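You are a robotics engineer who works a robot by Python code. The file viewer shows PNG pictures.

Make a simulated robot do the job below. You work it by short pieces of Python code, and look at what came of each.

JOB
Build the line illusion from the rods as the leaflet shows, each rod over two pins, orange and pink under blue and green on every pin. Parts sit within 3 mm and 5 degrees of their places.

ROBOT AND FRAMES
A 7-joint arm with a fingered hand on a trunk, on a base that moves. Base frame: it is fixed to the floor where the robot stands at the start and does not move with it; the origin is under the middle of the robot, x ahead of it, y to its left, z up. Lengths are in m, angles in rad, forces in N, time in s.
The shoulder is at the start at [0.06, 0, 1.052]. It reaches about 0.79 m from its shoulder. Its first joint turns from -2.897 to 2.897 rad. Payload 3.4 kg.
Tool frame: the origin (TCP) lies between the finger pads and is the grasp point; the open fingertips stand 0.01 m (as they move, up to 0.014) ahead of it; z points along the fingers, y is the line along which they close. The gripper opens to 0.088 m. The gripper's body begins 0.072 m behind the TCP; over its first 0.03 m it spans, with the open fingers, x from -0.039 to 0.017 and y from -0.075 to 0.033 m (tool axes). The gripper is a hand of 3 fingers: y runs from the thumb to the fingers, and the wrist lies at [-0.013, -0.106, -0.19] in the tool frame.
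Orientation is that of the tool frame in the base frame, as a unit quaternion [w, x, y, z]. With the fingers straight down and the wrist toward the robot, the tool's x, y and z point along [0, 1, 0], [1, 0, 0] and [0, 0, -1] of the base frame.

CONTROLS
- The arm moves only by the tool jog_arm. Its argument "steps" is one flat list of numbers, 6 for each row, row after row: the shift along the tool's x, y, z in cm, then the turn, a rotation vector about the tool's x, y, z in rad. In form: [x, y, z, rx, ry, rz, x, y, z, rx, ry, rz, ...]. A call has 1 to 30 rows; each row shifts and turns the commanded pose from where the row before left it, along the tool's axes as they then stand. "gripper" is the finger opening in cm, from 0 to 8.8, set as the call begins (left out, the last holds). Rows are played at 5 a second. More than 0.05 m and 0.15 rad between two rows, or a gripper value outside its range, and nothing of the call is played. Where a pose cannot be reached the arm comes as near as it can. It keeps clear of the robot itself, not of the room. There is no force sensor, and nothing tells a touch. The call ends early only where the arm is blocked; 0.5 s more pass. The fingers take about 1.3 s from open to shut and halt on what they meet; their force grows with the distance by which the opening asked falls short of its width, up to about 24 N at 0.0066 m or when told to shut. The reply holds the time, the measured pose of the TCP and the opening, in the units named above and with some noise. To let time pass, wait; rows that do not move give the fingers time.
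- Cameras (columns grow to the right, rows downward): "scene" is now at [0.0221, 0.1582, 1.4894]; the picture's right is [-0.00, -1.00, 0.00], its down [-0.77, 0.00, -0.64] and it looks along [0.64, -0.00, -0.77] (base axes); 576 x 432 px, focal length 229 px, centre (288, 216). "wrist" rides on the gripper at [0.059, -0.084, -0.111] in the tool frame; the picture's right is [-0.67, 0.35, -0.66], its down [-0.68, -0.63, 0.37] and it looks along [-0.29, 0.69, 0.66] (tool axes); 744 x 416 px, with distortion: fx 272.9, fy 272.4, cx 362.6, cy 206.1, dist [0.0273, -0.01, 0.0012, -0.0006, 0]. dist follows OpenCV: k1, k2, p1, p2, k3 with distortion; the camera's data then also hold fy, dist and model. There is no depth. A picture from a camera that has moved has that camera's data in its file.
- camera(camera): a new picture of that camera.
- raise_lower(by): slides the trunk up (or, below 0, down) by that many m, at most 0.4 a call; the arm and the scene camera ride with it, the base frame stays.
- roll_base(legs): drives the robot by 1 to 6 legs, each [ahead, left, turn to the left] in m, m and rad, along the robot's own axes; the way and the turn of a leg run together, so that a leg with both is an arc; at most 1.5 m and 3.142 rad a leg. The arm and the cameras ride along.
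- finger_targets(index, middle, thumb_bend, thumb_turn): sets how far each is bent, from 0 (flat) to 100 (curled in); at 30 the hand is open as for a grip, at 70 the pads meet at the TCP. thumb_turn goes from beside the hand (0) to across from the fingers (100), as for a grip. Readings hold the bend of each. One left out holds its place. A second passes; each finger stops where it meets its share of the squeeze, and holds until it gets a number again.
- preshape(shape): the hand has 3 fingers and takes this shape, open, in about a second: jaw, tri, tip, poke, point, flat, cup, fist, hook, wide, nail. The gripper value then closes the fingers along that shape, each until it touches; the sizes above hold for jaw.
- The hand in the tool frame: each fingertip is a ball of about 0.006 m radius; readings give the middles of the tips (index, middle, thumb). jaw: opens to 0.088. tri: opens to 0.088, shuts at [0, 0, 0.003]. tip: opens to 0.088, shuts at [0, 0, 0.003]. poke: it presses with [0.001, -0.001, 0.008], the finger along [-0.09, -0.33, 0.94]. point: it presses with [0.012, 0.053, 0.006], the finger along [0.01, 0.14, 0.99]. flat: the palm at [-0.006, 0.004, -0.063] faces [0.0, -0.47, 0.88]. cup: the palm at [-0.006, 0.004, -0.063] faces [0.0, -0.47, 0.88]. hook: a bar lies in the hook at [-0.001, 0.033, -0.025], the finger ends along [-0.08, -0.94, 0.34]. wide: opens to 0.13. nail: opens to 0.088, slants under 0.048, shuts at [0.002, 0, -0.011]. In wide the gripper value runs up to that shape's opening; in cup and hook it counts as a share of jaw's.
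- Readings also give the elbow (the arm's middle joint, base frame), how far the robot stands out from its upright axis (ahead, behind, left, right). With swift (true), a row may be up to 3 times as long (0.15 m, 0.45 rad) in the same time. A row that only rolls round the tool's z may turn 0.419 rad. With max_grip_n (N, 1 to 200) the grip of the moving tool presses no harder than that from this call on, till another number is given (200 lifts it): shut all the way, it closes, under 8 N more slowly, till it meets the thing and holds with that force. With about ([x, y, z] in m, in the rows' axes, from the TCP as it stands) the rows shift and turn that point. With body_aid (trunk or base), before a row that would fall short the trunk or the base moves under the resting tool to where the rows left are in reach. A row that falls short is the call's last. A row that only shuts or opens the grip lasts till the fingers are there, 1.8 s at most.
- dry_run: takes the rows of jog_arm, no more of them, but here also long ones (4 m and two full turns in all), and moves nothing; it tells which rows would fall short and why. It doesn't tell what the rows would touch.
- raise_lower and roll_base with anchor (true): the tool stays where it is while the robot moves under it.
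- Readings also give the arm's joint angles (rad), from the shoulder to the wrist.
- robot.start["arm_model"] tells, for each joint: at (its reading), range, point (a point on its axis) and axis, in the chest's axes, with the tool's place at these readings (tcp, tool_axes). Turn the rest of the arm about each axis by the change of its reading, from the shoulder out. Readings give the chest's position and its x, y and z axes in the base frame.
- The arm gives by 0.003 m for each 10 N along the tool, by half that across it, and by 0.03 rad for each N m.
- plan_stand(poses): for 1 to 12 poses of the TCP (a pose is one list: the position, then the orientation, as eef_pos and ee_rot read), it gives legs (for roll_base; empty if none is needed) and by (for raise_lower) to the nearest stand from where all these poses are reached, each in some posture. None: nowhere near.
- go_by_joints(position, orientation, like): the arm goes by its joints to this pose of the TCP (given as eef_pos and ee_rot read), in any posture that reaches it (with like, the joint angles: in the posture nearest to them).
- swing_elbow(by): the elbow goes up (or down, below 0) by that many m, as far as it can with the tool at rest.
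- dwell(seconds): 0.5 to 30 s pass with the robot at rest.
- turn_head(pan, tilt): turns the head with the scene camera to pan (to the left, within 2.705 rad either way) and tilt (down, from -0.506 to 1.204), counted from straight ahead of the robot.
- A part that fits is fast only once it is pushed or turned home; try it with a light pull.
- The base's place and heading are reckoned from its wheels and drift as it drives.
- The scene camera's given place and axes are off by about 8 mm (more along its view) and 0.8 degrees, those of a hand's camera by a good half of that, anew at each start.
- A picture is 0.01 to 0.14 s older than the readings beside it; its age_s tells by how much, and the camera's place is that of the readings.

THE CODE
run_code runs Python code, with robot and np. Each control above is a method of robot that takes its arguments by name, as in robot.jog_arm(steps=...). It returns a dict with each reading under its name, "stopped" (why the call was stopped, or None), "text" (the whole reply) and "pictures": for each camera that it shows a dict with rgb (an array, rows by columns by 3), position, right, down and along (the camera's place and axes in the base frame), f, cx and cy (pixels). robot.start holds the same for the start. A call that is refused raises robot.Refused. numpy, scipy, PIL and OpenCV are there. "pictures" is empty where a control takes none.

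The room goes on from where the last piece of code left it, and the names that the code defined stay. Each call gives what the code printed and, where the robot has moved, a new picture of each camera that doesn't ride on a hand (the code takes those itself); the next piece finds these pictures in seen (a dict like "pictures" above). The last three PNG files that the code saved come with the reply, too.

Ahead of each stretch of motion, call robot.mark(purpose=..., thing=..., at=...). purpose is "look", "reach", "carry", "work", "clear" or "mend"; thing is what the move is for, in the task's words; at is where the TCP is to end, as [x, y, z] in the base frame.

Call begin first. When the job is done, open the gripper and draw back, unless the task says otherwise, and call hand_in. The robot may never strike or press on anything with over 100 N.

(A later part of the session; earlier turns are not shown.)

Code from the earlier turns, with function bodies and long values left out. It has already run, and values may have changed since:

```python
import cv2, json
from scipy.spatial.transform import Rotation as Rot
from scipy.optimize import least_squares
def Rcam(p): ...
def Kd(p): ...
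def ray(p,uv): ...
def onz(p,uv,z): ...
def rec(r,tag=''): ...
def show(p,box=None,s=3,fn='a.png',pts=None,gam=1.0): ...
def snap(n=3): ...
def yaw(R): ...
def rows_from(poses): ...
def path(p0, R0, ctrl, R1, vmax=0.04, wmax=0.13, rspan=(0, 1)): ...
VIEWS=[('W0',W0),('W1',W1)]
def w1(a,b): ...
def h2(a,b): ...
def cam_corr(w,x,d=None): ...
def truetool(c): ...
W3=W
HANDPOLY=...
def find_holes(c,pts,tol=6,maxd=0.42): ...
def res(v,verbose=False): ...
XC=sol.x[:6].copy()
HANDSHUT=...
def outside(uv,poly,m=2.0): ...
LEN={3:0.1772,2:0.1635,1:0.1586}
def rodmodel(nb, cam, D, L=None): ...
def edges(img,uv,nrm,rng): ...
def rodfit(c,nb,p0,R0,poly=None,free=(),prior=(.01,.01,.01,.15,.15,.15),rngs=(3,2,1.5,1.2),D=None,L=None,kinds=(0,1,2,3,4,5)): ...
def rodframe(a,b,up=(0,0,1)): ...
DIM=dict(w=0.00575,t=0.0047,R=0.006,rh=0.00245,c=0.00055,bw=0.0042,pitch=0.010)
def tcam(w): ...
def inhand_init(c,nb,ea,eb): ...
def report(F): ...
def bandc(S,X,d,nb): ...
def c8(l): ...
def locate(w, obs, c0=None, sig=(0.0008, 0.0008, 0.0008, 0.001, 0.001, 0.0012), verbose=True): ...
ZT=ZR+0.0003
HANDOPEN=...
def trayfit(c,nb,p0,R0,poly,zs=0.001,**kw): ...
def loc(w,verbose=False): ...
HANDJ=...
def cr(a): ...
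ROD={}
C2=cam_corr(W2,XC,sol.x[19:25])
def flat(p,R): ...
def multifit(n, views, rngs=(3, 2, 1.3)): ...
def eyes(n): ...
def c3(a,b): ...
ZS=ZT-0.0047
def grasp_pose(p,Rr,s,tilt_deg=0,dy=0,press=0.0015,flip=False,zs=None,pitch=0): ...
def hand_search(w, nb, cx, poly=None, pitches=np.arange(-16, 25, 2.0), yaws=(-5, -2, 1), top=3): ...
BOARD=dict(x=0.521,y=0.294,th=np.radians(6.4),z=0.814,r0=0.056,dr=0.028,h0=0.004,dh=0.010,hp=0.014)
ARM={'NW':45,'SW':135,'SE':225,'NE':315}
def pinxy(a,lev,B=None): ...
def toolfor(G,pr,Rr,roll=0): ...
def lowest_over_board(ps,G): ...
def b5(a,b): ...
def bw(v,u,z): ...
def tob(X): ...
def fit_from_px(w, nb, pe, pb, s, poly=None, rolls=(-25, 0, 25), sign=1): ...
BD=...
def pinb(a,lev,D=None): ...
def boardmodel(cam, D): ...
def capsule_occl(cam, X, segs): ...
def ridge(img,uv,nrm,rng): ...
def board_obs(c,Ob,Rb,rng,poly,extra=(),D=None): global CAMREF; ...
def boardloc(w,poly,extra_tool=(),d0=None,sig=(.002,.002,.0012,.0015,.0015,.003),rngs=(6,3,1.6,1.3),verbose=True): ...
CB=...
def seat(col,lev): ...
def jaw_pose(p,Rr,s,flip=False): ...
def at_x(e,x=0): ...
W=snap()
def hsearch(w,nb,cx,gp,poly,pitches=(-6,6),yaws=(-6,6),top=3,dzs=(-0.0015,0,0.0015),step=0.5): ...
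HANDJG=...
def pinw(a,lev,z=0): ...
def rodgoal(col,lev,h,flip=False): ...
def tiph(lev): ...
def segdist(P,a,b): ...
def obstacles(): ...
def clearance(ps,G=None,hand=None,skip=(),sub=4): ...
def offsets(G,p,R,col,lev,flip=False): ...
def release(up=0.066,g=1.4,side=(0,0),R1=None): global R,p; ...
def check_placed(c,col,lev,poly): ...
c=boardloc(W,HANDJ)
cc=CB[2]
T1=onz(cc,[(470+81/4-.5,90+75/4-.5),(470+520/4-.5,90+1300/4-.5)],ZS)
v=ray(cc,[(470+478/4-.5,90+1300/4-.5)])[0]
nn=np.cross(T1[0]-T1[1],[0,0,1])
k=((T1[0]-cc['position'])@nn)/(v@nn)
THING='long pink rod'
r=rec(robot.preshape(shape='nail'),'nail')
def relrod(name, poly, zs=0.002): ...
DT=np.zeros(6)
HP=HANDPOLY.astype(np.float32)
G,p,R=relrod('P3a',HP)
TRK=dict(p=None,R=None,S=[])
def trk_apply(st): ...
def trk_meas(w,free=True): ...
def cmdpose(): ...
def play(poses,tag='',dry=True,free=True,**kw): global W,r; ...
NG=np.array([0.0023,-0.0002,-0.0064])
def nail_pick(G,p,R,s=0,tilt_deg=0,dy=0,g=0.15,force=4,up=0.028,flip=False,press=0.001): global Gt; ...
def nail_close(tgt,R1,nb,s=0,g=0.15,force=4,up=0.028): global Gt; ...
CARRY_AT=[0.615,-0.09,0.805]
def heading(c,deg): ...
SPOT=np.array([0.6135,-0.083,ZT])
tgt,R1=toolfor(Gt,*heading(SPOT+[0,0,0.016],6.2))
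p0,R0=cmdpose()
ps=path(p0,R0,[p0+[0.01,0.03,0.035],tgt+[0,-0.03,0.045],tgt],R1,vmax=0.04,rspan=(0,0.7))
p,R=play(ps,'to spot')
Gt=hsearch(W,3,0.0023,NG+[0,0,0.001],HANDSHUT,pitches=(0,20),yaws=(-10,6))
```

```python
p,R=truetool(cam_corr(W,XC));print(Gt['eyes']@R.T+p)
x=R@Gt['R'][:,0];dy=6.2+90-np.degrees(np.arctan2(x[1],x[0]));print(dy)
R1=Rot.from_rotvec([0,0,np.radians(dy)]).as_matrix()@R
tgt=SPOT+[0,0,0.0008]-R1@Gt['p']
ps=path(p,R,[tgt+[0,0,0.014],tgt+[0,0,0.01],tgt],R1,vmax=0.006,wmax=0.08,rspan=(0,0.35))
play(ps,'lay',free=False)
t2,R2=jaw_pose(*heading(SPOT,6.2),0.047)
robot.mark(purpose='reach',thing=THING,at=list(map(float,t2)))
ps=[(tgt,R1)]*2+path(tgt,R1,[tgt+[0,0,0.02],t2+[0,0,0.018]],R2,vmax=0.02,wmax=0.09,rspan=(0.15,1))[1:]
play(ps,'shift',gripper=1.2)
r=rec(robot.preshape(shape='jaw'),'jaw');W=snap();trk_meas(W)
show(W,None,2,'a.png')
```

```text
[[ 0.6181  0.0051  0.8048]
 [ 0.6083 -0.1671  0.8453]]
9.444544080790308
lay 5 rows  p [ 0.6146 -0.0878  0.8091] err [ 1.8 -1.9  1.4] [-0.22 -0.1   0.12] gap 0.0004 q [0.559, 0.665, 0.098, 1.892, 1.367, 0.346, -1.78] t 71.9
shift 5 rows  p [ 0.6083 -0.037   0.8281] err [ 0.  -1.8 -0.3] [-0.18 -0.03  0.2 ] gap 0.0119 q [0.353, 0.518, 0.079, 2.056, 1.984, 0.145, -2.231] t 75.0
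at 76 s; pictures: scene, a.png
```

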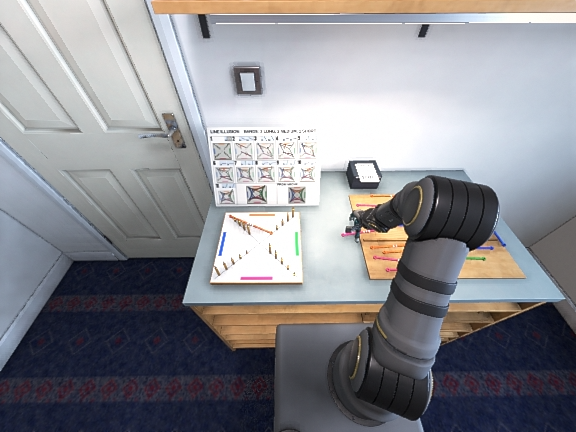

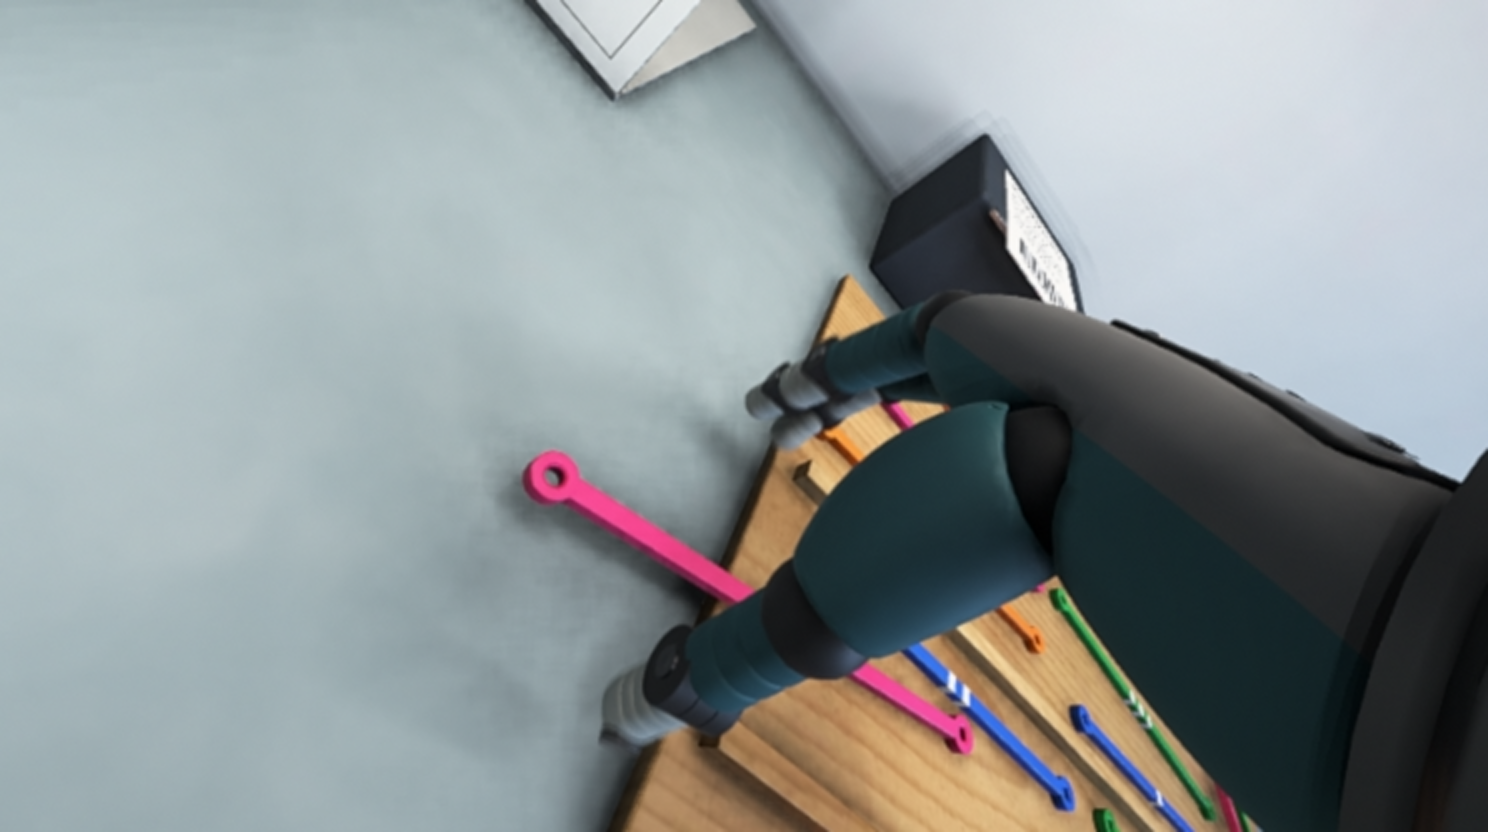

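```python
def fit_lying(nb,pa,pb,poly,z=None,c=None):
    c=c or cam_corr(W,XC,DT);z=ZT if z is None else z
    a,b=onz(c,[pa,pb],z);k=LEN[nb]/np.linalg.norm(a-b);a,b=[c['position']+(x-c['position'])*k for x in(a,b)]
    F=rodfit(c,nb,*rodframe(a,b),poly,prior=(.01,.01,.003,.004,.0007,.15),rngs=(4,3,2,1.3));F['nb']=nb;report(F);return F
JAWPT=np.array([0,0.0016,0.0021])
def jaw_grip(G,p,R,s,flip=False,slow=False,R1=None):
    global Gt
    tgt,R1=jaw_pose(G['p'],G['R'],s,flip)
    rv=Rot.from_matrix(R.T@R1).as_rotvec();d=tgt-p
    if slow: zs=[0,0.03,0.1,0.3,0.6,0.88,1.0]
    else: zs=[0,0.15,0.55,0.88,1.0]
    ps=[(p+np.r_[d[:2]*min(1,i/2),d[2]*t],R@Rot.from_rotvec(rv*min(1,i/2)).as_matrix()) for i,t in enumerate(zs)]
    play(ps,'jaw down',gripper=1.5)
    Rr=G['R']@(np.diag([-1.,-1,1]) if flip else np.eye(3))
    Gd=rodfit(tcam(W),G['nb'],R1.T@(G['p']-tgt),R1.T@Rr,HANDJ,rngs=(5,3,2,1.3),prior=(.003,.003,.003,.01,.002,.01));a=at_x(Gd['eyes']);print('   at pinch',(a*1000).round(1),'inl %.2f'%Gd['inl'],Gd['n'])
    return tgt,R1,Gd
def jaw_close(tgt,R1,Gd,nb,up=0.035,g=0.35,force=5,fix=True):
    global Gt
    a=at_x(Gd['eyes']);d=(a-JAWPT)*[0,1,1]*(1 if fix else 0);d=np.where(abs(d)>0.0005,np.clip(d,-0.002,0.002),0);t2=tgt+R1@d
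    play([(tgt,R1)]+[(t2,R1)]*4,'close',gripper=g,max_grip_n=force)
    cx=Gd['p'][0];Gt=hsearch(W,nb,cx,JAWPT,HANDJG,pitches=(-1.5,1.5),yaws=(-3,4))
    return t2
G=fit_lying(3,h2(553,476),h2(963,734),HANDOPEN);p,R=truetool(cam_corr(W,XC))
edge=lambda x:-0.0591+(x-0.615)*0.1083
print('centre inside by',edge(G['p'][0])-G['p'][1])
```

```text
mid [615.57 -85.1  811.09] eyes [[592.7, 0.5, 811.1], [638.4, -170.7, 811.1]] yaw 104.96 pitch(+end down) 0.01 roll -2.1 med 0.17 n 136 inl 0.96
centre inside by 0.0260630001201655
at 76 s; pictures: none, as the robot has not moved
```

```python
tgt,R1,Gd=jaw_grip(G,p,R,0.047,slow=True)
t2=jaw_close(tgt,R1,Gd,3)
robot.mark(purpose='carry',thing=THING,at=list(map(float,rodgoal('P',0,0.008)[0])))
ps=path(t2,R1,[t2+[0,0,0.035]],R1,vmax=0.012)
play(ps,'lift')
Gt=hsearch(W,3,Gd['p'][0],JAWPT+[0,0,0.0005],HANDJG,pitches=(-12,4),yaws=(-5,6))
show(W,None,2,'a.png',Gt['uv'])
```

```text
jaw down 6 rows  p [ 0.6013 -0.0407  0.8146] err [-0.6 -0.6  1.4] [-0.18 -0.06  0.12] gap 0.0188 q [0.586, 0.586, 0.279, 2.039, 1.775, 0.164, -2.269] t 79.7
   at pinch [0.  1.5 2.9] inl 0.92 131
close 4 rows  p [ 0.6038 -0.0405  0.8139] err [ 1.9 -0.4  1.5] [-0.1  -0.1   0.23] gap 0.0049 q [0.583, 0.592, 0.274, 2.037, 1.784, 0.168, -2.279] t 81.5
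mid [-47.6    2.97   1.35] eyes [[40.9, -0.8, 1.4], [-136.1, 6.7, 1.3]] yaw -2.42 pitch(+end down) 0.01 roll 0.0 med 0.19 n 140 inl 0.93
    at pinch [0.  1.  1.4]
lift 4 rows  p [ 0.6021 -0.0397  0.8474] err [0.2 0.4 0. ] [-0.12 -0.07 -0.19] gap 0.0044 q [0.562, 0.478, 0.25, 2.051, 1.302, 0.199, -1.765] t 82.9
mid [-47.61   0.97   4.29] eyes [[40.8, -0.9, -1.3], [-136.0, 2.9, 9.9]] yaw -1.24 pitch(+end down) -3.62 roll 1.1 med 0.16 n 142 inl 0.95
    at pinch [ 0.  -0.1  1.3]
at 83 s; pictures: scene, a.png
```

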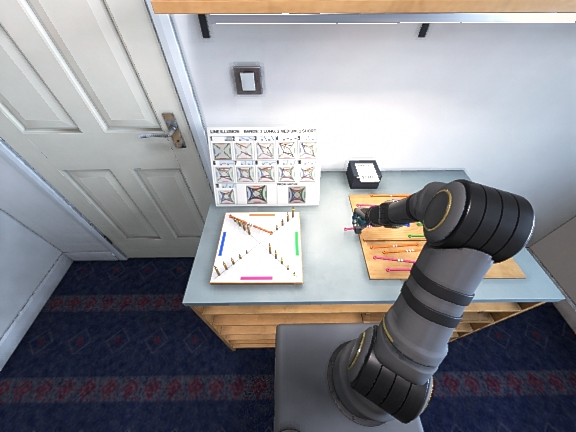

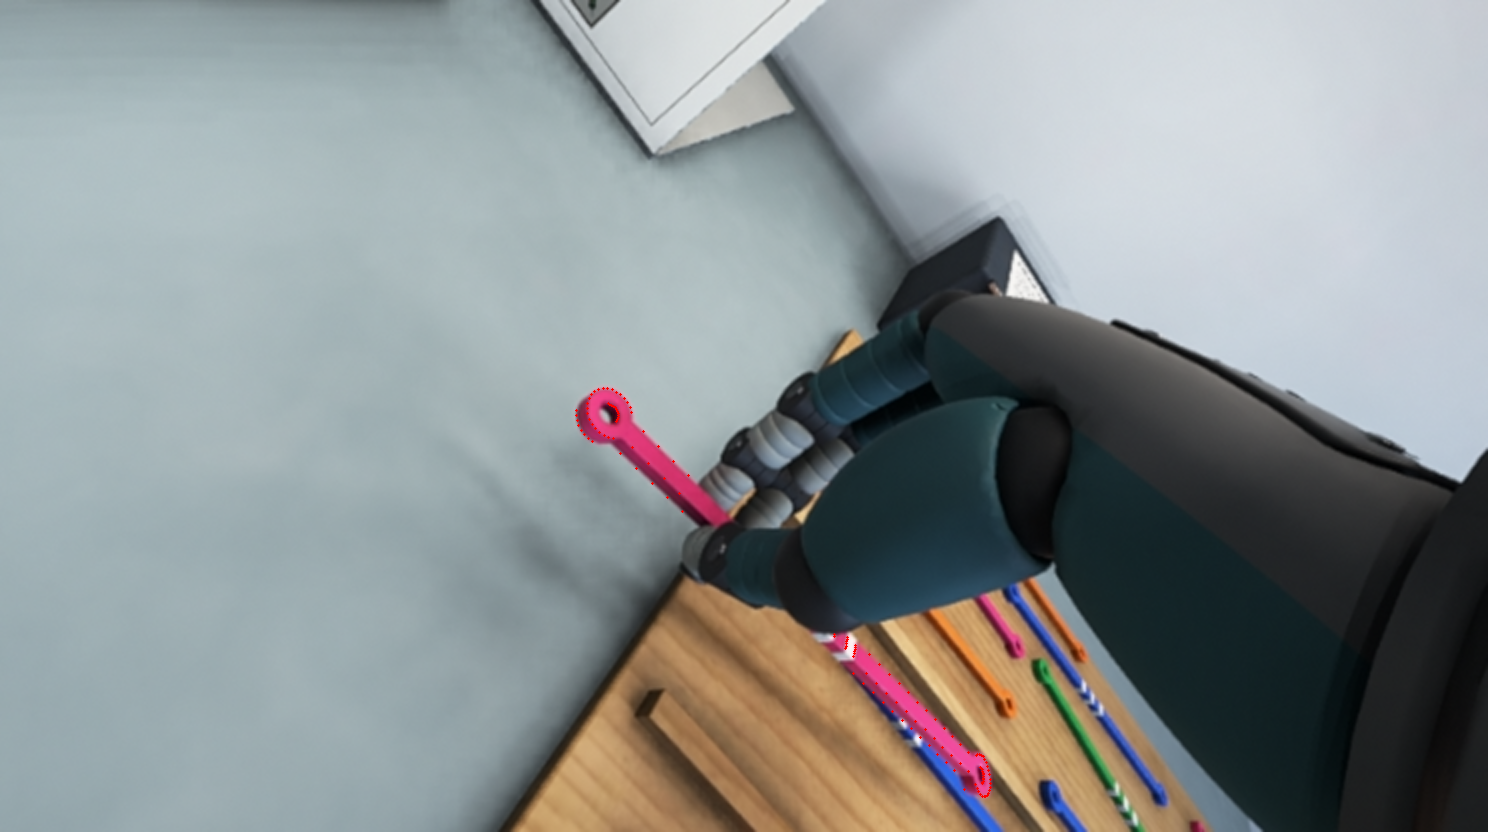

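```python
DBO=np.array([-0.0003,0.0011,0.0008,0,0,0])   # usual offset between the readings and the board's frame
def to_hover(col,lev,via,above=0.012,flip=False,rspan=(0,0.75),vmax=0.045,go=True,drop=0.05):
    global Gt,c,p,R
    tgt,R1=toolfor(Gt,*rodgoal(col,lev,tiph(lev)+0.0047+above,flip));tgt=tgt-DBO[:3]
    p0,R0=cmdpose();top=np.r_[tgt[:2],max(tgt[2]+0.03,BOARD['z']+0.06+drop)]
    ps=path(p0,R0,[np.array(v,float) for v in via]+[top,top,np.r_[tgt[:2],tgt[2]+0.02],tgt],R1,vmax=vmax,rspan=rspan)
    # slow the last centimetres
    a,b=ps[-2][0],ps[-1][0]
    if np.linalg.norm(a-b)>0.008: ps=ps[:-1]+[(a+(b-a)*0.72,R1),ps[-1]]
    h,q=clearance([(x+DBO[:3],y) for x,y in ps],Gt);print('  rows',len(ps)-1,'yaw',round(yaw(R1),1))
    if not go: print(robot.dry_run(steps=rows_from(ps))['text']);return ps
    assert h>0.004 and q>0.004
    play(ps,col+str(lev)+' hover');return measure(col,lev,flip)
def measure(col,lev,flip=False,span=4):
    global Gt,c,p,R
    x=Gt['R'][:,0];pi=np.degrees(np.arcsin(x[2]));ya=np.degrees(np.arctan2(x[1],x[0]));nb=[3,2,1,2,3][lev]
    Gt=hsearch(W,nb,Gt['p'][0],Gt['at_pinch'],HANDJG,pitches=(pi-span,pi+span),yaws=(ya-span,ya+span),dzs=(-0.001,0,0.001))
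    c=boardloc(W,HANDJG,[tuple(Gt['eyes'])],d0=DBO);p,R=truetool(c)
    return offsets(Gt,p,R,col,lev,flip)
ps=to_hover('P',0,[[0.60,0.0,0.92],[0.56,0.15,0.93]],go=False)
```

```text
clearance hand 13.6 mm SE4 5 12 | rod 5.6 mm (np.str_('SE1'), 12)
  rows 13 yaw -21.9
every row is in reach
fingertips at the last pose, as now bent (base frame): [[0.475, 0.293, 0.85], [0.47, 0.278, 0.851], [0.458, 0.294, 0.851]]
at 83 s; pictures: scene
```

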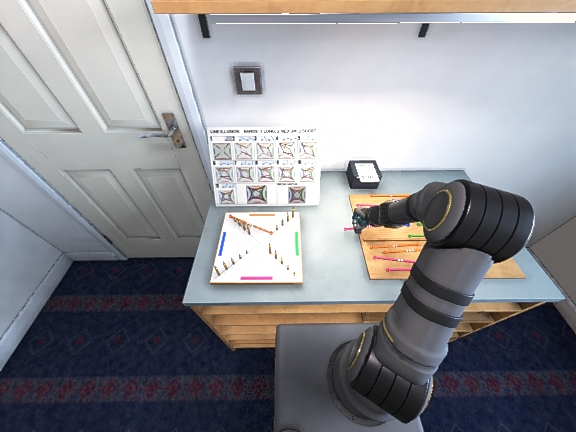

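```python
d=to_hover('P',0,[[0.60,0.0,0.92],[0.56,0.15,0.94]],drop=0.06)
show(W,None,2,'a.png',np.r_[Gt['uv'],c['uvb']],gam=0.8)
```

```text
clearance hand 13.6 mm SE4 5 12 | rod 5.6 mm (np.str_('SE1'), 12)
  rows 13 yaw -21.9
P0 hover 13 rows  p [0.4677 0.2911 0.8545] err [2.4 0.2 1. ] [-0.15 -0.07 -0.02] gap 0.0024 q [-1.805, 1.014, -1.173, 1.883, 0.398, 0.688, 1.1] t 86.7
mid [-46.99  -2.72   6.58] eyes [[40.6, -2.4, -7.0], [-134.5, -3.0, 20.2]] yaw 0.20 pitch(+end down) -8.84 roll -4.6 med 0.26 n 110 inl 0.75
    at pinch [ 0.  -2.6 -0.7]
  board d [-0.2  0.1  0.8  0.5  1.  -0.1] n 255 med 0.17 inl 0.92
  eye-pin (along, across, underside over tip) +end [ 0.8 -0.6 18.6]  -end [1.4 3.6 2.6]
at 87 s; pictures: scene, a.png
```

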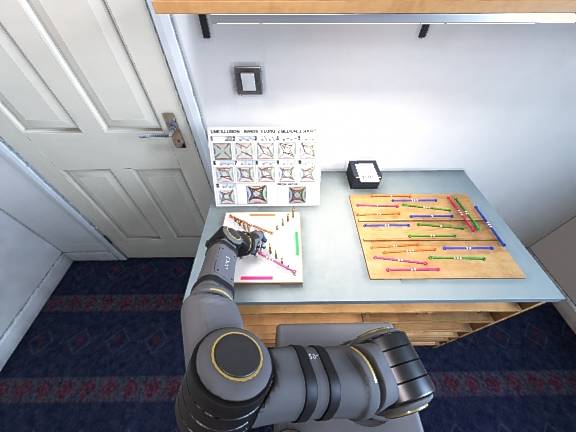

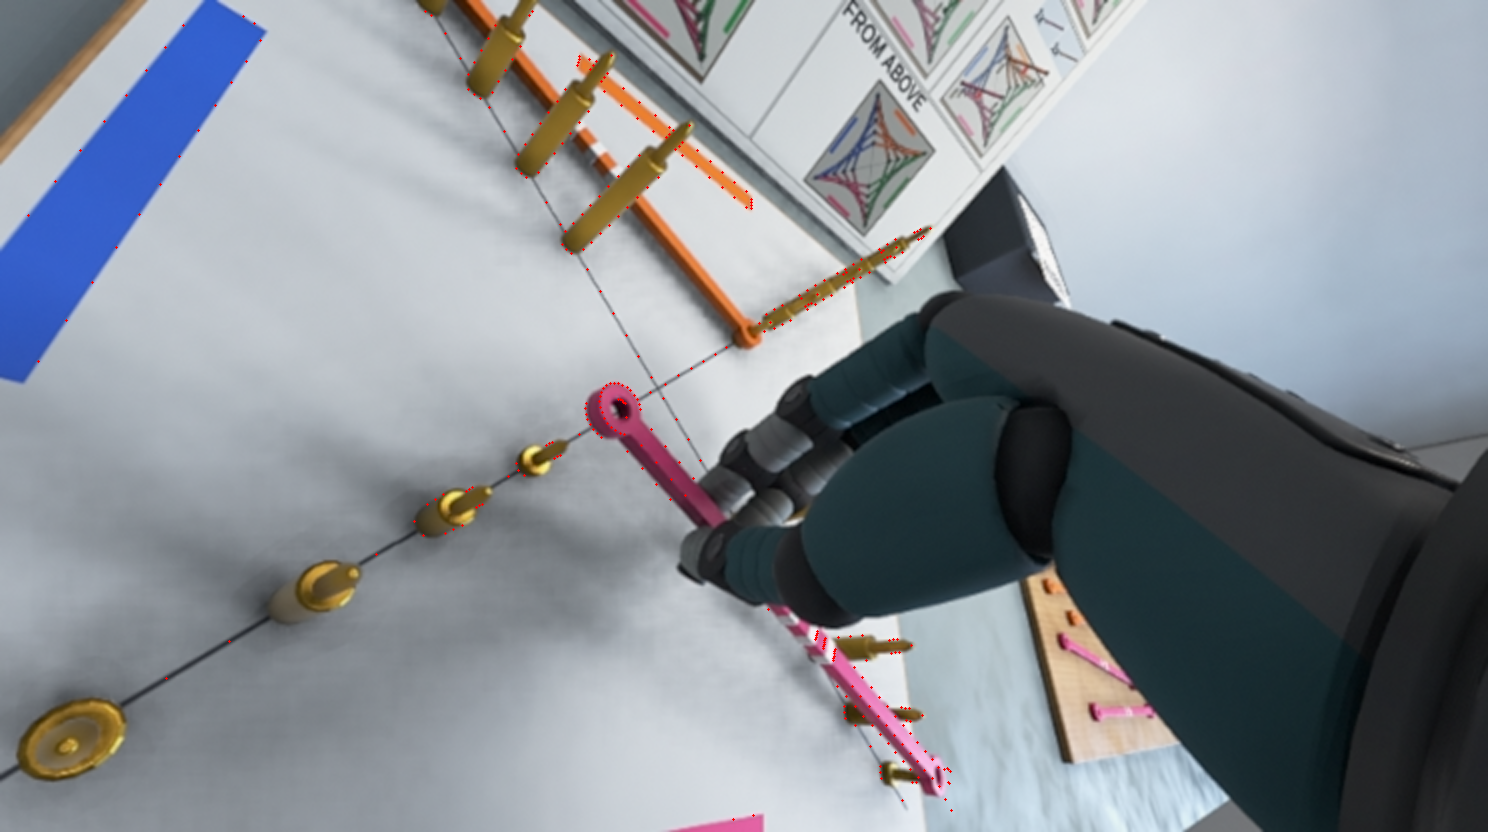

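```python
def fit2(w,nb,pa,pb,poly,gp,rolls=(-15,0,15)):
    c=tcam(w);ra,rb=ray(c,[pa,pb]);C=c['position']
    def f(v):
        a,b=C+ra*v[0],C+rb*v[1];return np.r_[(np.linalg.norm(a-b)-LEN[nb])*10,(at_x([a,b],gp[0])-gp)[1:]]
    v=least_squares(f,[0.13,0.22]).x;a,b=C+ra*v[0],C+rb*v[1];best=None
    for ro in rolls:
        p0,R0=rodframe(a,b,(0,0,-1));R0=R0@Rot.from_rotvec([np.radians(ro),0,0]).as_matrix()
        F=rodfit(c,nb,p0,R0,poly,prior=(.005,.005,.005,.5,.1,.1));F=rodfit(c,nb,F['p'],F['R'],poly,prior=(.005,.005,.005,.5,.1,.1),rngs=(2,1.3));report(F)
        if best is None or F['inl']*F['n']>best['inl']*best['n']: best=F
    best['at_pinch']=at_x(best['eyes']);print(best['at_pinch']*1000);return best
Gt=fit2(W,3,h2(619,406),h2(937,775),HANDJG,np.array([0,0.001,0.0015]))
offsets(Gt,p,R,'P',0)
show(W,(370,285,490,416),9,'a.png',Gt['uv'],gam=0.8);show(W,(280,180,380,280),10,'b.png',Gt['uv'],gam=0.7)
```

```text
mid [-46.72  -0.12   9.66] eyes [[40.4, -1.8, -6.2], [-133.9, 1.5, 25.5]] yaw -1.09 pitch(+end down) -10.30 roll -4.0 med 0.25 n 140 inl 0.79
mid [-46.68  -0.15   9.62] eyes [[40.5, -1.8, -6.3], [-133.8, 1.5, 25.5]] yaw -1.10 pitch(+end down) -10.33 roll -4.3 med 0.26 n 140 inl 0.81
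mid [-46.68  -0.15   9.62] eyes [[40.5, -1.8, -6.3], [-133.8, 1.5, 25.5]] yaw -1.10 pitch(+end down) -10.33 roll -4.1 med 0.26 n 141 inl 0.82
[ 0.     -1.0536  1.1049]
  eye-pin (along, across, underside over tip) +end [ 0.8 -1.2 17.8]  -end [ 1.8 -0.9 -2.7]
at 87 s; pictures: a.png, b.png
```

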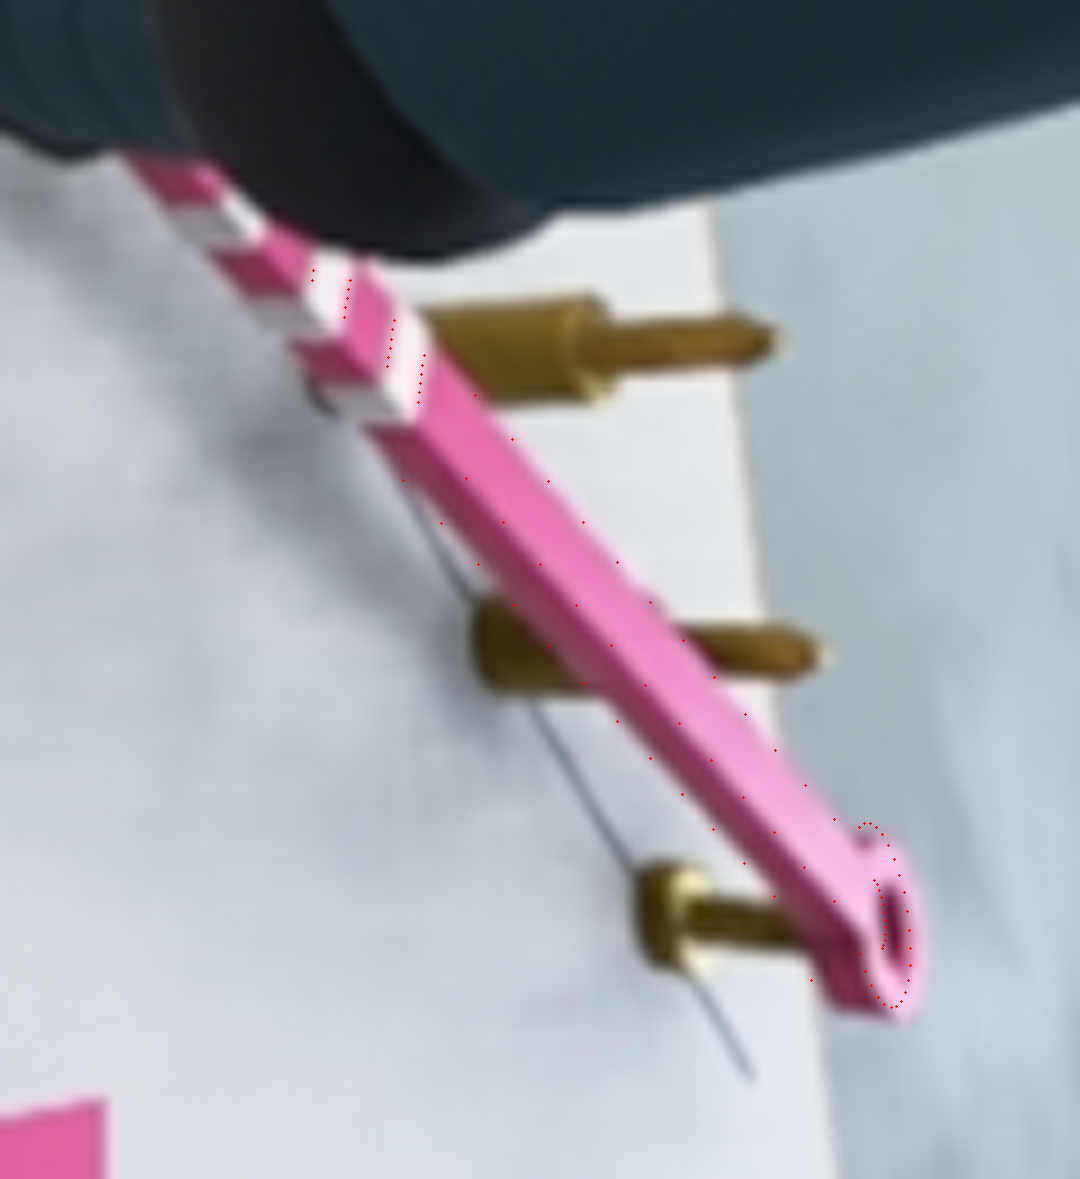

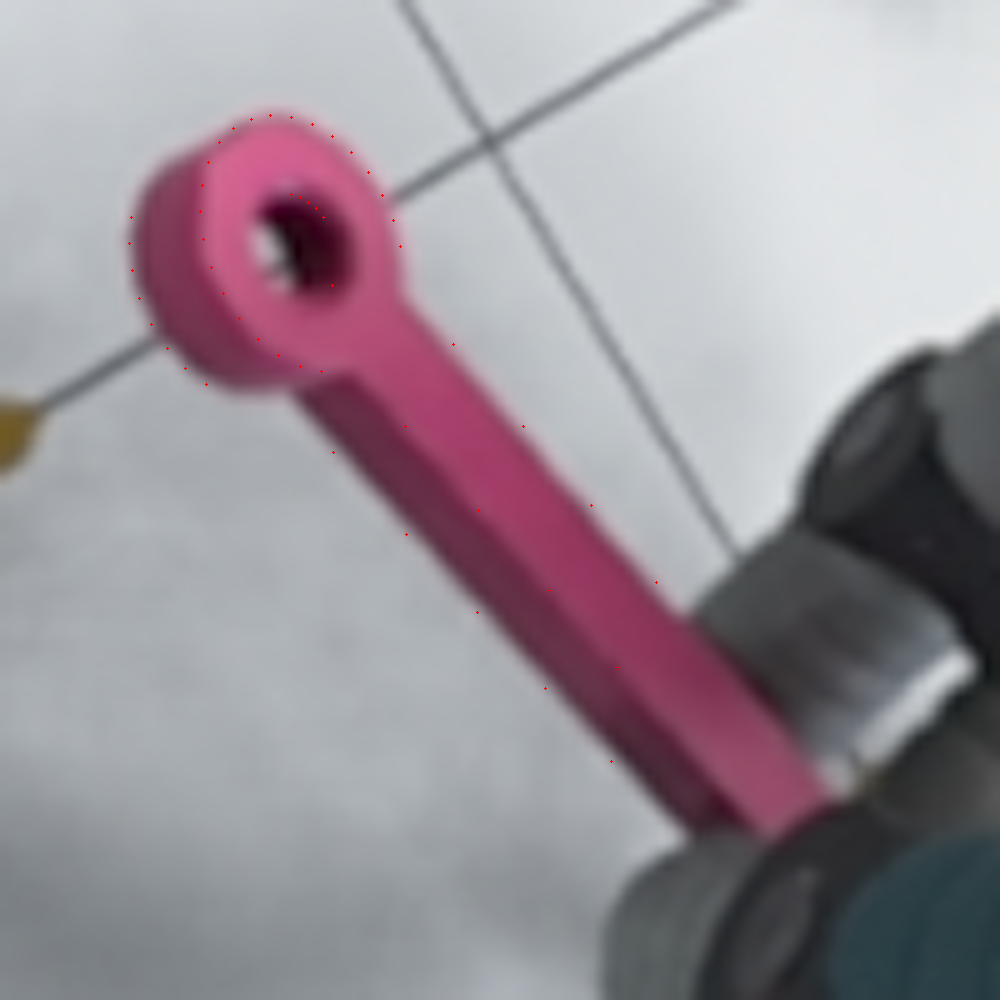

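```python
def rodmodel2(nb,cam,D):
    L=LEN[nb];P=[];T=[];O=[];K=[]
    def add(p,t,o,k): P.append(p);T.append(t);O.append(o);K.append(k)
    # K: 0 silhouette, 1 crease, 2 hole, 3 band, 4 near rim of the hole
    for x in np.linspace(-L/2+0.009,L/2-0.009,30):
        if abs(x)<0.005*nb: continue
        for s in(-1,1):
            near=s*cam[1]>0.02
            add((x,s*D['w']/2,0),(1,0,0),(0,s,0),1 if near else 0)
            if near: add((x,s*D['w']/2,-D['t']),(1,0,0),(0,0,-1),0)
    for s in(-1,1):
        cx=s*L/2;dv=np.array([cam[0]-cx,cam[1]]);hd=np.linalg.norm(dv);dv=dv/hd
        for a in np.radians(np.arange(0,360,10)):
            n=np.array([np.cos(a),np.sin(a)]);t=(-n[1],n[0],0);f=n@dv
            if n[0]*s>-0.72:
                if f<0.05: add((cx+D['R']*n[0],D['R']*n[1],0),t,(n[0],n[1],0),0)
                elif f>0.4: add((cx+D['R']*n[0],D['R']*n[1],0),t,(n[0],n[1],0),1)
                if f>0.4 and n[0]*s>-0.4: add((cx+D['R']*n[0],D['R']*n[1],-D['t']),t,(n[0],n[1],0),0)
            if f<-0.15: add((cx+D['rh']*n[0],D['rh']*n[1],-D['c']),t,(-n[0],-n[1],0),2)
    for i in range(nb):
        xb=(i-(nb-1)/2)*D['pitch']
        for s in(-1,1):
            for y in np.linspace(-0.0016,0.0016,6): add((xb+s*D['bw']/2,y,0),(0,1,0),(s,0,0),3)
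            if abs(cam[1])>0.03:
                for z in(-0.0016,-0.0024,-0.0032): add((xb+s*D['bw']/2,np.sign(cam[1])*D['w']/2,z),(0,0,1),(s,0,0),3)
    return np.array(P,float),np.array(T,float),np.array(O,float),np.array(K)
HUE={'O':np.array([1,-0.1,-0.9]),'P':np.array([1,-1.0,0.0]),'B':np.array([-0.8,-0.3,1.1]),'G':np.array([-0.6,1.0,-0.4])}
COL='P'
def edges2(img,uv,nrm,rng,K):
    g=np.arange(-rng-1,rng+1.01,0.25)
    U=(uv[:,0,None]+nrm[:,0,None]*g).astype(np.float32);V=(uv[:,1,None]+nrm[:,1,None]*g).astype(np.float32)
    c=cv2.remap(img,U,V,cv2.INTER_CUBIC);dc=c[:,4:]-c[:,:-4];G=np.linalg.norm(dc,axis=2);gg=g[2:-2]
    ch=(c@HUE[COL])/(c.max(2)+15);dch=ch[:,4:]-ch[:,:-4];dl=dc.sum(2)/np.maximum(G,1e-6)/1.732
    k=K[:,None];good=np.where(k==0,np.where(dch<-0.02,1,np.where(dch<0.015,0.25,0.0)),np.where(k==3,dch>0.02,dl<-0.3))
    pk=np.zeros_like(G,bool);pk[:,1:-1]=(G[:,1:-1]>=G[:,:-2])&(G[:,1:-1]>G[:,2:])
    sc=np.where(pk&(G>6),np.sqrt(G)*good*np.exp(-0.5*(gg/(rng*0.8))**2),0);i=np.clip(sc.argmax(1),1,len(gg)-2);j=np.arange(len(uv))
    a,b,cc=G[j,i-1],G[j,i],G[j,i+1];off=gg[i]+0.25*np.clip(0.5*(a-cc)/np.minimum(a-2*b+cc,-1e-6),-1,1)
    return off,np.where(sc.max(1)>0,b,0)
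def pinsegs():
    S=[]
    for a in ARM:
        for lev in range(5):
            zs=BD['h0']+lev*BD['dh'];S+=[(pinw(a,lev,0),pinw(a,lev,zs),0.0048,False),(pinw(a,lev,zs),pinw(a,lev,zs+BD['hp']-0.002),0.0028,False)]
    return S
def rodfit(c,nb,p0,R0,poly=None,prior=(.01,.01,.01,.15,.15,.15),rngs=(3,2,1.5,1.2),occl=None,**kw):
    img=c['rgb'].astype(np.float32);v=np.zeros(6);P,T,O,K=rodmodel2(nb,R0.T@(c['position']-p0),DIM)
    def fr(v): return p0+R0@v[:3],R0@Rot.from_rotvec(v[3:]).as_matrix()
    Rc=Rcam(c);Km,dd=Kd(c)
    def pr(X):
        Xc=(X-c['position'])@Rc;x=Xc[:,0]/Xc[:,2];y=Xc[:,1]/Xc[:,2];r2=x*x+y*y;k=1+dd[0]*r2+dd[1]*r2*r2
        return np.c_[(x*k+2*dd[2]*x*y+dd[3]*(r2+2*x*x))*Km[0,0]+Km[0,2],(y*k+dd[2]*(r2+2*y*y)+2*dd[3]*x*y)*Km[1,1]+Km[1,2]]
    for rng in rngs:
        p,R=fr(v);X=P@R.T+p;uv=pr(X);t=pr(X+T@R.T*1e-4)-uv;t/=np.linalg.norm(t,axis=1)[:,None];n=np.c_[-t[:,1],t[:,0]]
        n*=np.sign(((pr(X+O@R.T*1e-4)-uv)*n).sum(1))[:,None]
        vis=(uv[:,0]>4)&(uv[:,0]<img.shape[1]-5)&(uv[:,1]>4)&(uv[:,1]<img.shape[0]-5)&((X-c['position'])@c['along']>0.02)
        uv[~vis]=10
        if poly is not None: vis&=outside(uv,poly)
        if occl is not None: vis&=~capsule_occl(c['position'],X,occl)
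        off,st=edges2(img,uv,n,rng,K);ok=vis&(st>7);tg=uv+n*off[:,None];wt=np.minimum(st/25,1)
        def f(v):
            p,R=fr(v);return np.r_[((pr(P[ok]@R.T+p)-tg[ok])*n[ok]).sum(1)*wt[ok],v/np.array(prior)*0.3]
        s=least_squares(f,v,loss='soft_l1' if rng>1.6 else 'cauchy',f_scale=0.3,x_scale=np.r_[[.001]*3,[.01]*3]);v=s.x
    p,R=fr(v);uv=pr(P@R.T+p);e=((uv-tg)*n).sum(1)[ok];L=LEN[nb]
    return dict(p=p,R=R,nb=nb,uv=uv[vis],tg=tg[ok],K=K[ok],e=e,med=np.median(abs(e)) if len(e) else 9,n=vis.sum(),inl=(abs(e)<0.5).sum()/max(vis.sum(),1),eyes=np.array([p+R[:,0]*L/2,p-R[:,0]*L/2]),J=s.jac)
Gt=fit2(W,3,h2(619,406),h2(938,776),HANDJG,np.array([0,0.001,0.0015]))
offsets(Gt,p,R,'P',0)
print({k:(Gt['e'][Gt['K']==k].mean().round(2),Gt['e'][Gt['K']==k].std().round(2)) for k in range(4)})
show(W,(370,285,490,416),9,'a.png',Gt['uv'],gam=0.8);show(W,(280,180,380,280),10,'b.png',Gt['uv'],gam=0.7)
```

```text
mid [-47.32   0.33  10.32] eyes [[40.1, 0.1, -3.9], [-134.8, 0.6, 24.5]] yaw -0.18 pitch(+end down) -9.23 roll -2.5 med 0.19 n 179 inl 0.79
mid [-47.34   0.33  10.35] eyes [[40.1, 0.1, -3.8], [-134.8, 0.6, 24.5]] yaw -0.15 pitch(+end down) -9.20 roll -2.6 med 0.20 n 179 inl 0.80
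mid [-47.32   0.33  10.33] eyes [[40.1, 0.1, -3.9], [-134.8, 0.6, 24.5]] yaw -0.15 pitch(+end down) -9.21 roll -2.6 med 0.19 n 179 inl 0.80
[0.     0.2003 2.6523]
  eye-pin (along, across, underside over tip) +end [ 0.2 -3.3 15.4]  -end [ 0.9 -0.1 -1.6]
{0: (np.float64(0.13), np.float64(0.43)), 1: (np.float64(0.03), np.float64(0.25)), 2: (np.float64(0.55), np.float64(0.63)), 3: (np.float64(-0.13), np.float64(0.17))}
at 87 s; pictures: a.png, b.png
```

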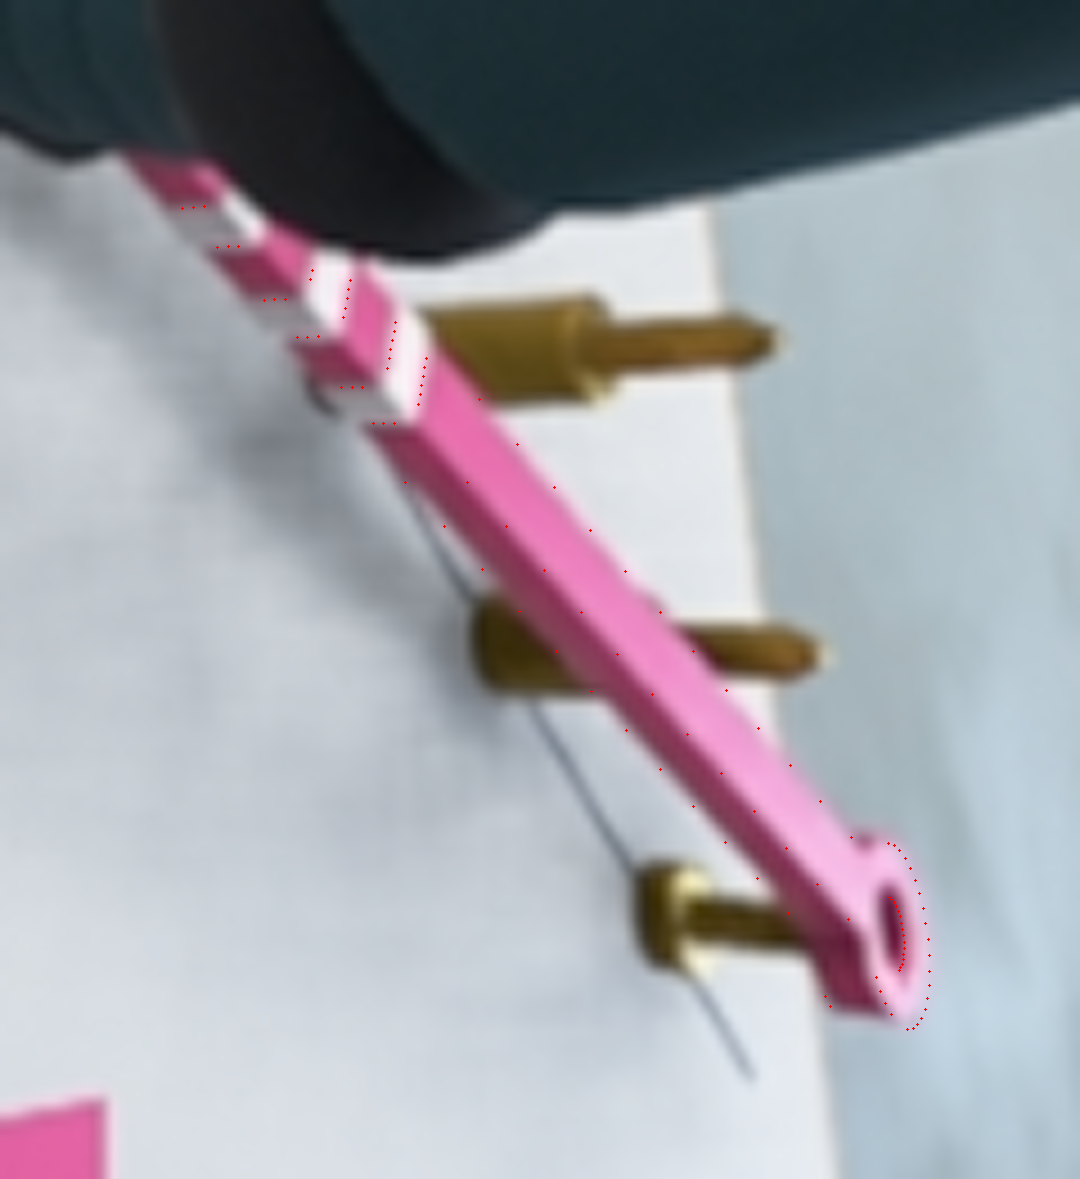

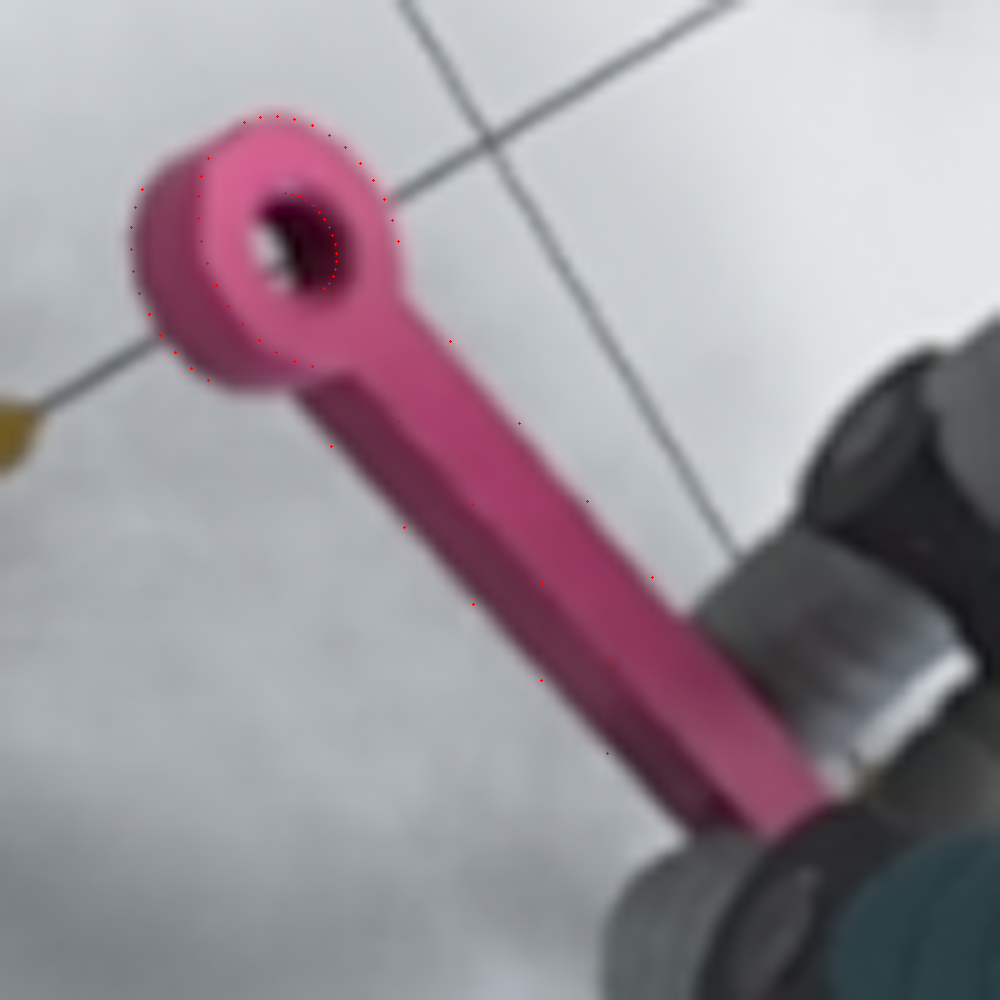

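```python
w=snap();print(np.abs(w['rgb']/w['rgb'].mean()-W['rgb']/W['rgb'].mean())[280:416,370:490].max())
F=Gt
for i in range(4):
    F=rodfit(tcam(w),3,F['p'],F['R'],HANDJG,prior=(.05,.05,.05,.5,.5,.5),rngs=(3,2,2,1.3));report(F)
cov=np.linalg.inv(F['J'].T@F['J'])*0.25**2;print('sd',np.sqrt(np.diag(cov))*1000)
for L in(0.174,0.1755,0.179):
    LEN[3]=L;F2=rodfit(tcam(w),3,F['p'],F['R'],HANDJG,prior=(.05,.05,.05,.5,.5,.5),rngs=(3,2,2,1.3));print(L);report(F2)
LEN[3]=0.1772
# the earlier views with the new fitter
for tag,v in VIEWS[-3:-1]:
    G_=hsearch(v,3,-0.0476,JAWPT,HANDJG,pitches=(-6,2),yaws=(-4,2))
import matplotlib;matplotlib.use('Agg');import matplotlib.pyplot as plt
plt.figure(figsize=(12,5));plt.scatter(F['tg'][:,0],F['e'],c=F['K'],cmap='tab10',vmin=0,vmax=10);plt.grid();plt.savefig('a.png')
```

```text
0.029194713
mid [-47.33   0.33  10.32] eyes [[40.1, 0.0, -3.9], [-134.8, 0.6, 24.5]] yaw -0.19 pitch(+end down) -9.24 roll -2.4 med 0.20 n 179 inl 0.78
mid [-47.32   0.34  10.33] eyes [[40.1, 0.0, -3.9], [-134.8, 0.6, 24.6]] yaw -0.19 pitch(+end down) -9.24 roll -2.4 med 0.21 n 180 inl 0.80
mid [-47.34   0.35  10.35] eyes [[40.1, 0.0, -3.9], [-134.8, 0.7, 24.6]] yaw -0.20 pitch(+end down) -9.25 roll -2.3 med 0.21 n 180 inl 0.78
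mid [-47.35   0.35  10.34] eyes [[40.1, 0.1, -3.9], [-134.8, 0.6, 24.6]] yaw -0.19 pitch(+end down) -9.24 roll -2.3 med 0.21 n 180 inl 0.79
sd [0.0908 0.0785 0.0899 7.8393 0.9842 1.0372]
0.174
mid [-45.67  -0.78   8.69] eyes [[40.2, -0.9, -5.1], [-131.6, -0.7, 22.5]] yaw -0.08 pitch(+end down) -9.14 roll -3.0 med 0.19 n 180 inl 0.73
0.1755
mid [-46.5   -0.23   9.49] eyes [[40.1, -0.4, -4.5], [-133.1, -0.0, 23.5]] yaw -0.14 pitch(+end down) -9.18 roll -2.8 med 0.21 n 178 inl 0.78
0.179
mid [-48.28   0.95  11.24] eyes [[40.0, 0.5, -3.3], [-136.6, 1.4, 25.7]] yaw -0.27 pitch(+end down) -9.33 roll -1.8 med 0.20 n 180 inl 0.79
mid [-47.64   2.86   1.29] eyes [[40.9, -0.7, 1.5], [-136.2, 6.4, 1.1]] yaw -2.29 pitch(+end down) 0.14 roll -0.2 med 0.19 n 163 inl 0.90
    at pinch [0.  1.  1.4]
mid [-47.65   0.97   4.32] eyes [[40.8, -0.9, -1.3], [-136.1, 2.8, 9.9]] yaw -1.20 pitch(+end down) -3.60 roll 1.0 med 0.16 n 170 inl 0.95
    at pinch [ 0.  -0.   1.3]
Traceback (most recent call last):
  File "code63", line 13, in <module>
    import matplotlib;matplotlib.use('Agg');import matplotlib.pyplot as plt
    ^^^^^^^^^^^^^^^^^
ModuleNotFoundError: No module named 'matplotlib'
at 87 s; pictures: none, as the robot has not moved
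```

```python
show(W3,(190,370,310,416),12,'a.png',gam=0.9)
show(W3,(215,225,285,290),16,'b.png',gam=0.9)
v=[x for t,x in VIEWS if t=='O3a down'][0]
show(v,(70,0,160,70),14,'c.png',gam=0.9)
for i in np.argsort(F['tg'][:,0]):
    if F['K'][i]!=3 and i%2==0: print(F['tg'][i].round(0),F['K'][i],F['e'][i].round(2),end=' | ')
```

```text
[300. 202.] 1 0.32 | [300. 204.] 1 0.02 | [300. 199.] 1 0.5 | [300. 197.] 1 0.25 | [300. 206.] 1 -0.06 | [301. 196.] 1 0.29 | [301. 208.] 1 0.18 | [303. 210.] 1 0.42 | [304. 212.] 1 0.15 | [305. 214.] 1 -0.22 | [306. 191.] 0 -0.33 | [307. 215.] 1 -0.03 | [308. 191.] 0 -0.51 | [309. 216.] 1 0.15 | [309. 191.] 0 -0.14 | [311. 192.] 0 0.04 | [312. 208.] 2 -0.27 | [313. 193.] 0 -0.06 | [314. 195.] 0 0.29 | [314. 208.] 2 1.66 | [315. 204.] 2 1.85 | [315. 205.] 2 1.9 | [316. 196.] 0 -0.03 | [317. 198.] 0 0.01 | [319. 199.] 0 -0.79 | [320. 222.] 1 -0.22 | [320. 232.] 0 0.12 | [331. 222.] 0 0.48 | [334. 238.] 1 -0.01 | [334. 248.] 0 0.18 | [345. 238.] 0 0.51 | [414. 339.] 0 -1.07 | [423. 329.] 0 -0.05 | [423. 347.] 0 0.29 | [426. 343.] 1 0.03 | [431. 339.] 0 0.35 | [431. 357.] 0 -0.15 | [434. 353.] 1 -0.12 | [439. 348.] 0 0.21 | [439. 365.] 0 0.33 | [442. 362.] 1 0.07 | [443. 369.] 0 0.4 | [450. 362.] 0 0.63 | [450. 378.] 0 0.17 | [453. 374.] 1 0.12 | [456. 386.] 0 -0.56 | [457. 370.] 0 0.5 | [460. 382.] 1 0.07 | [464. 377.] 0 0.22 | [466. 393.] 1 -0.57 | [468. 396.] 1 -0.1 | [469. 397.] 1 0.35 | [469. 383.] 2 1.07 | [469. 392.] 2 -0.26 | [469. 384.] 2 0.74 | [469. 384.] 2 0.87 | [469. 392.] 2 0.16 | [470. 385.] 2 0.8 | [470. 387.] 2 0.26 | [470. 386.] 2 0.46 | [470. 387.] 2 0.13 | [470. 388.] 2 0.03 | [470. 389.] 2 -0.02 | [470. 390.] 2 -0.03 | [470. 385.] 2 0.75 | [470. 390.] 2 0.03 | [470. 391.] 2 0.25 | [470. 397.] 0 1.23 | [471. 392.] 2 1.12 |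 [471. 392.] 2 0.91 |
at 87 s; pictures: a.png, b.png, c.png
```

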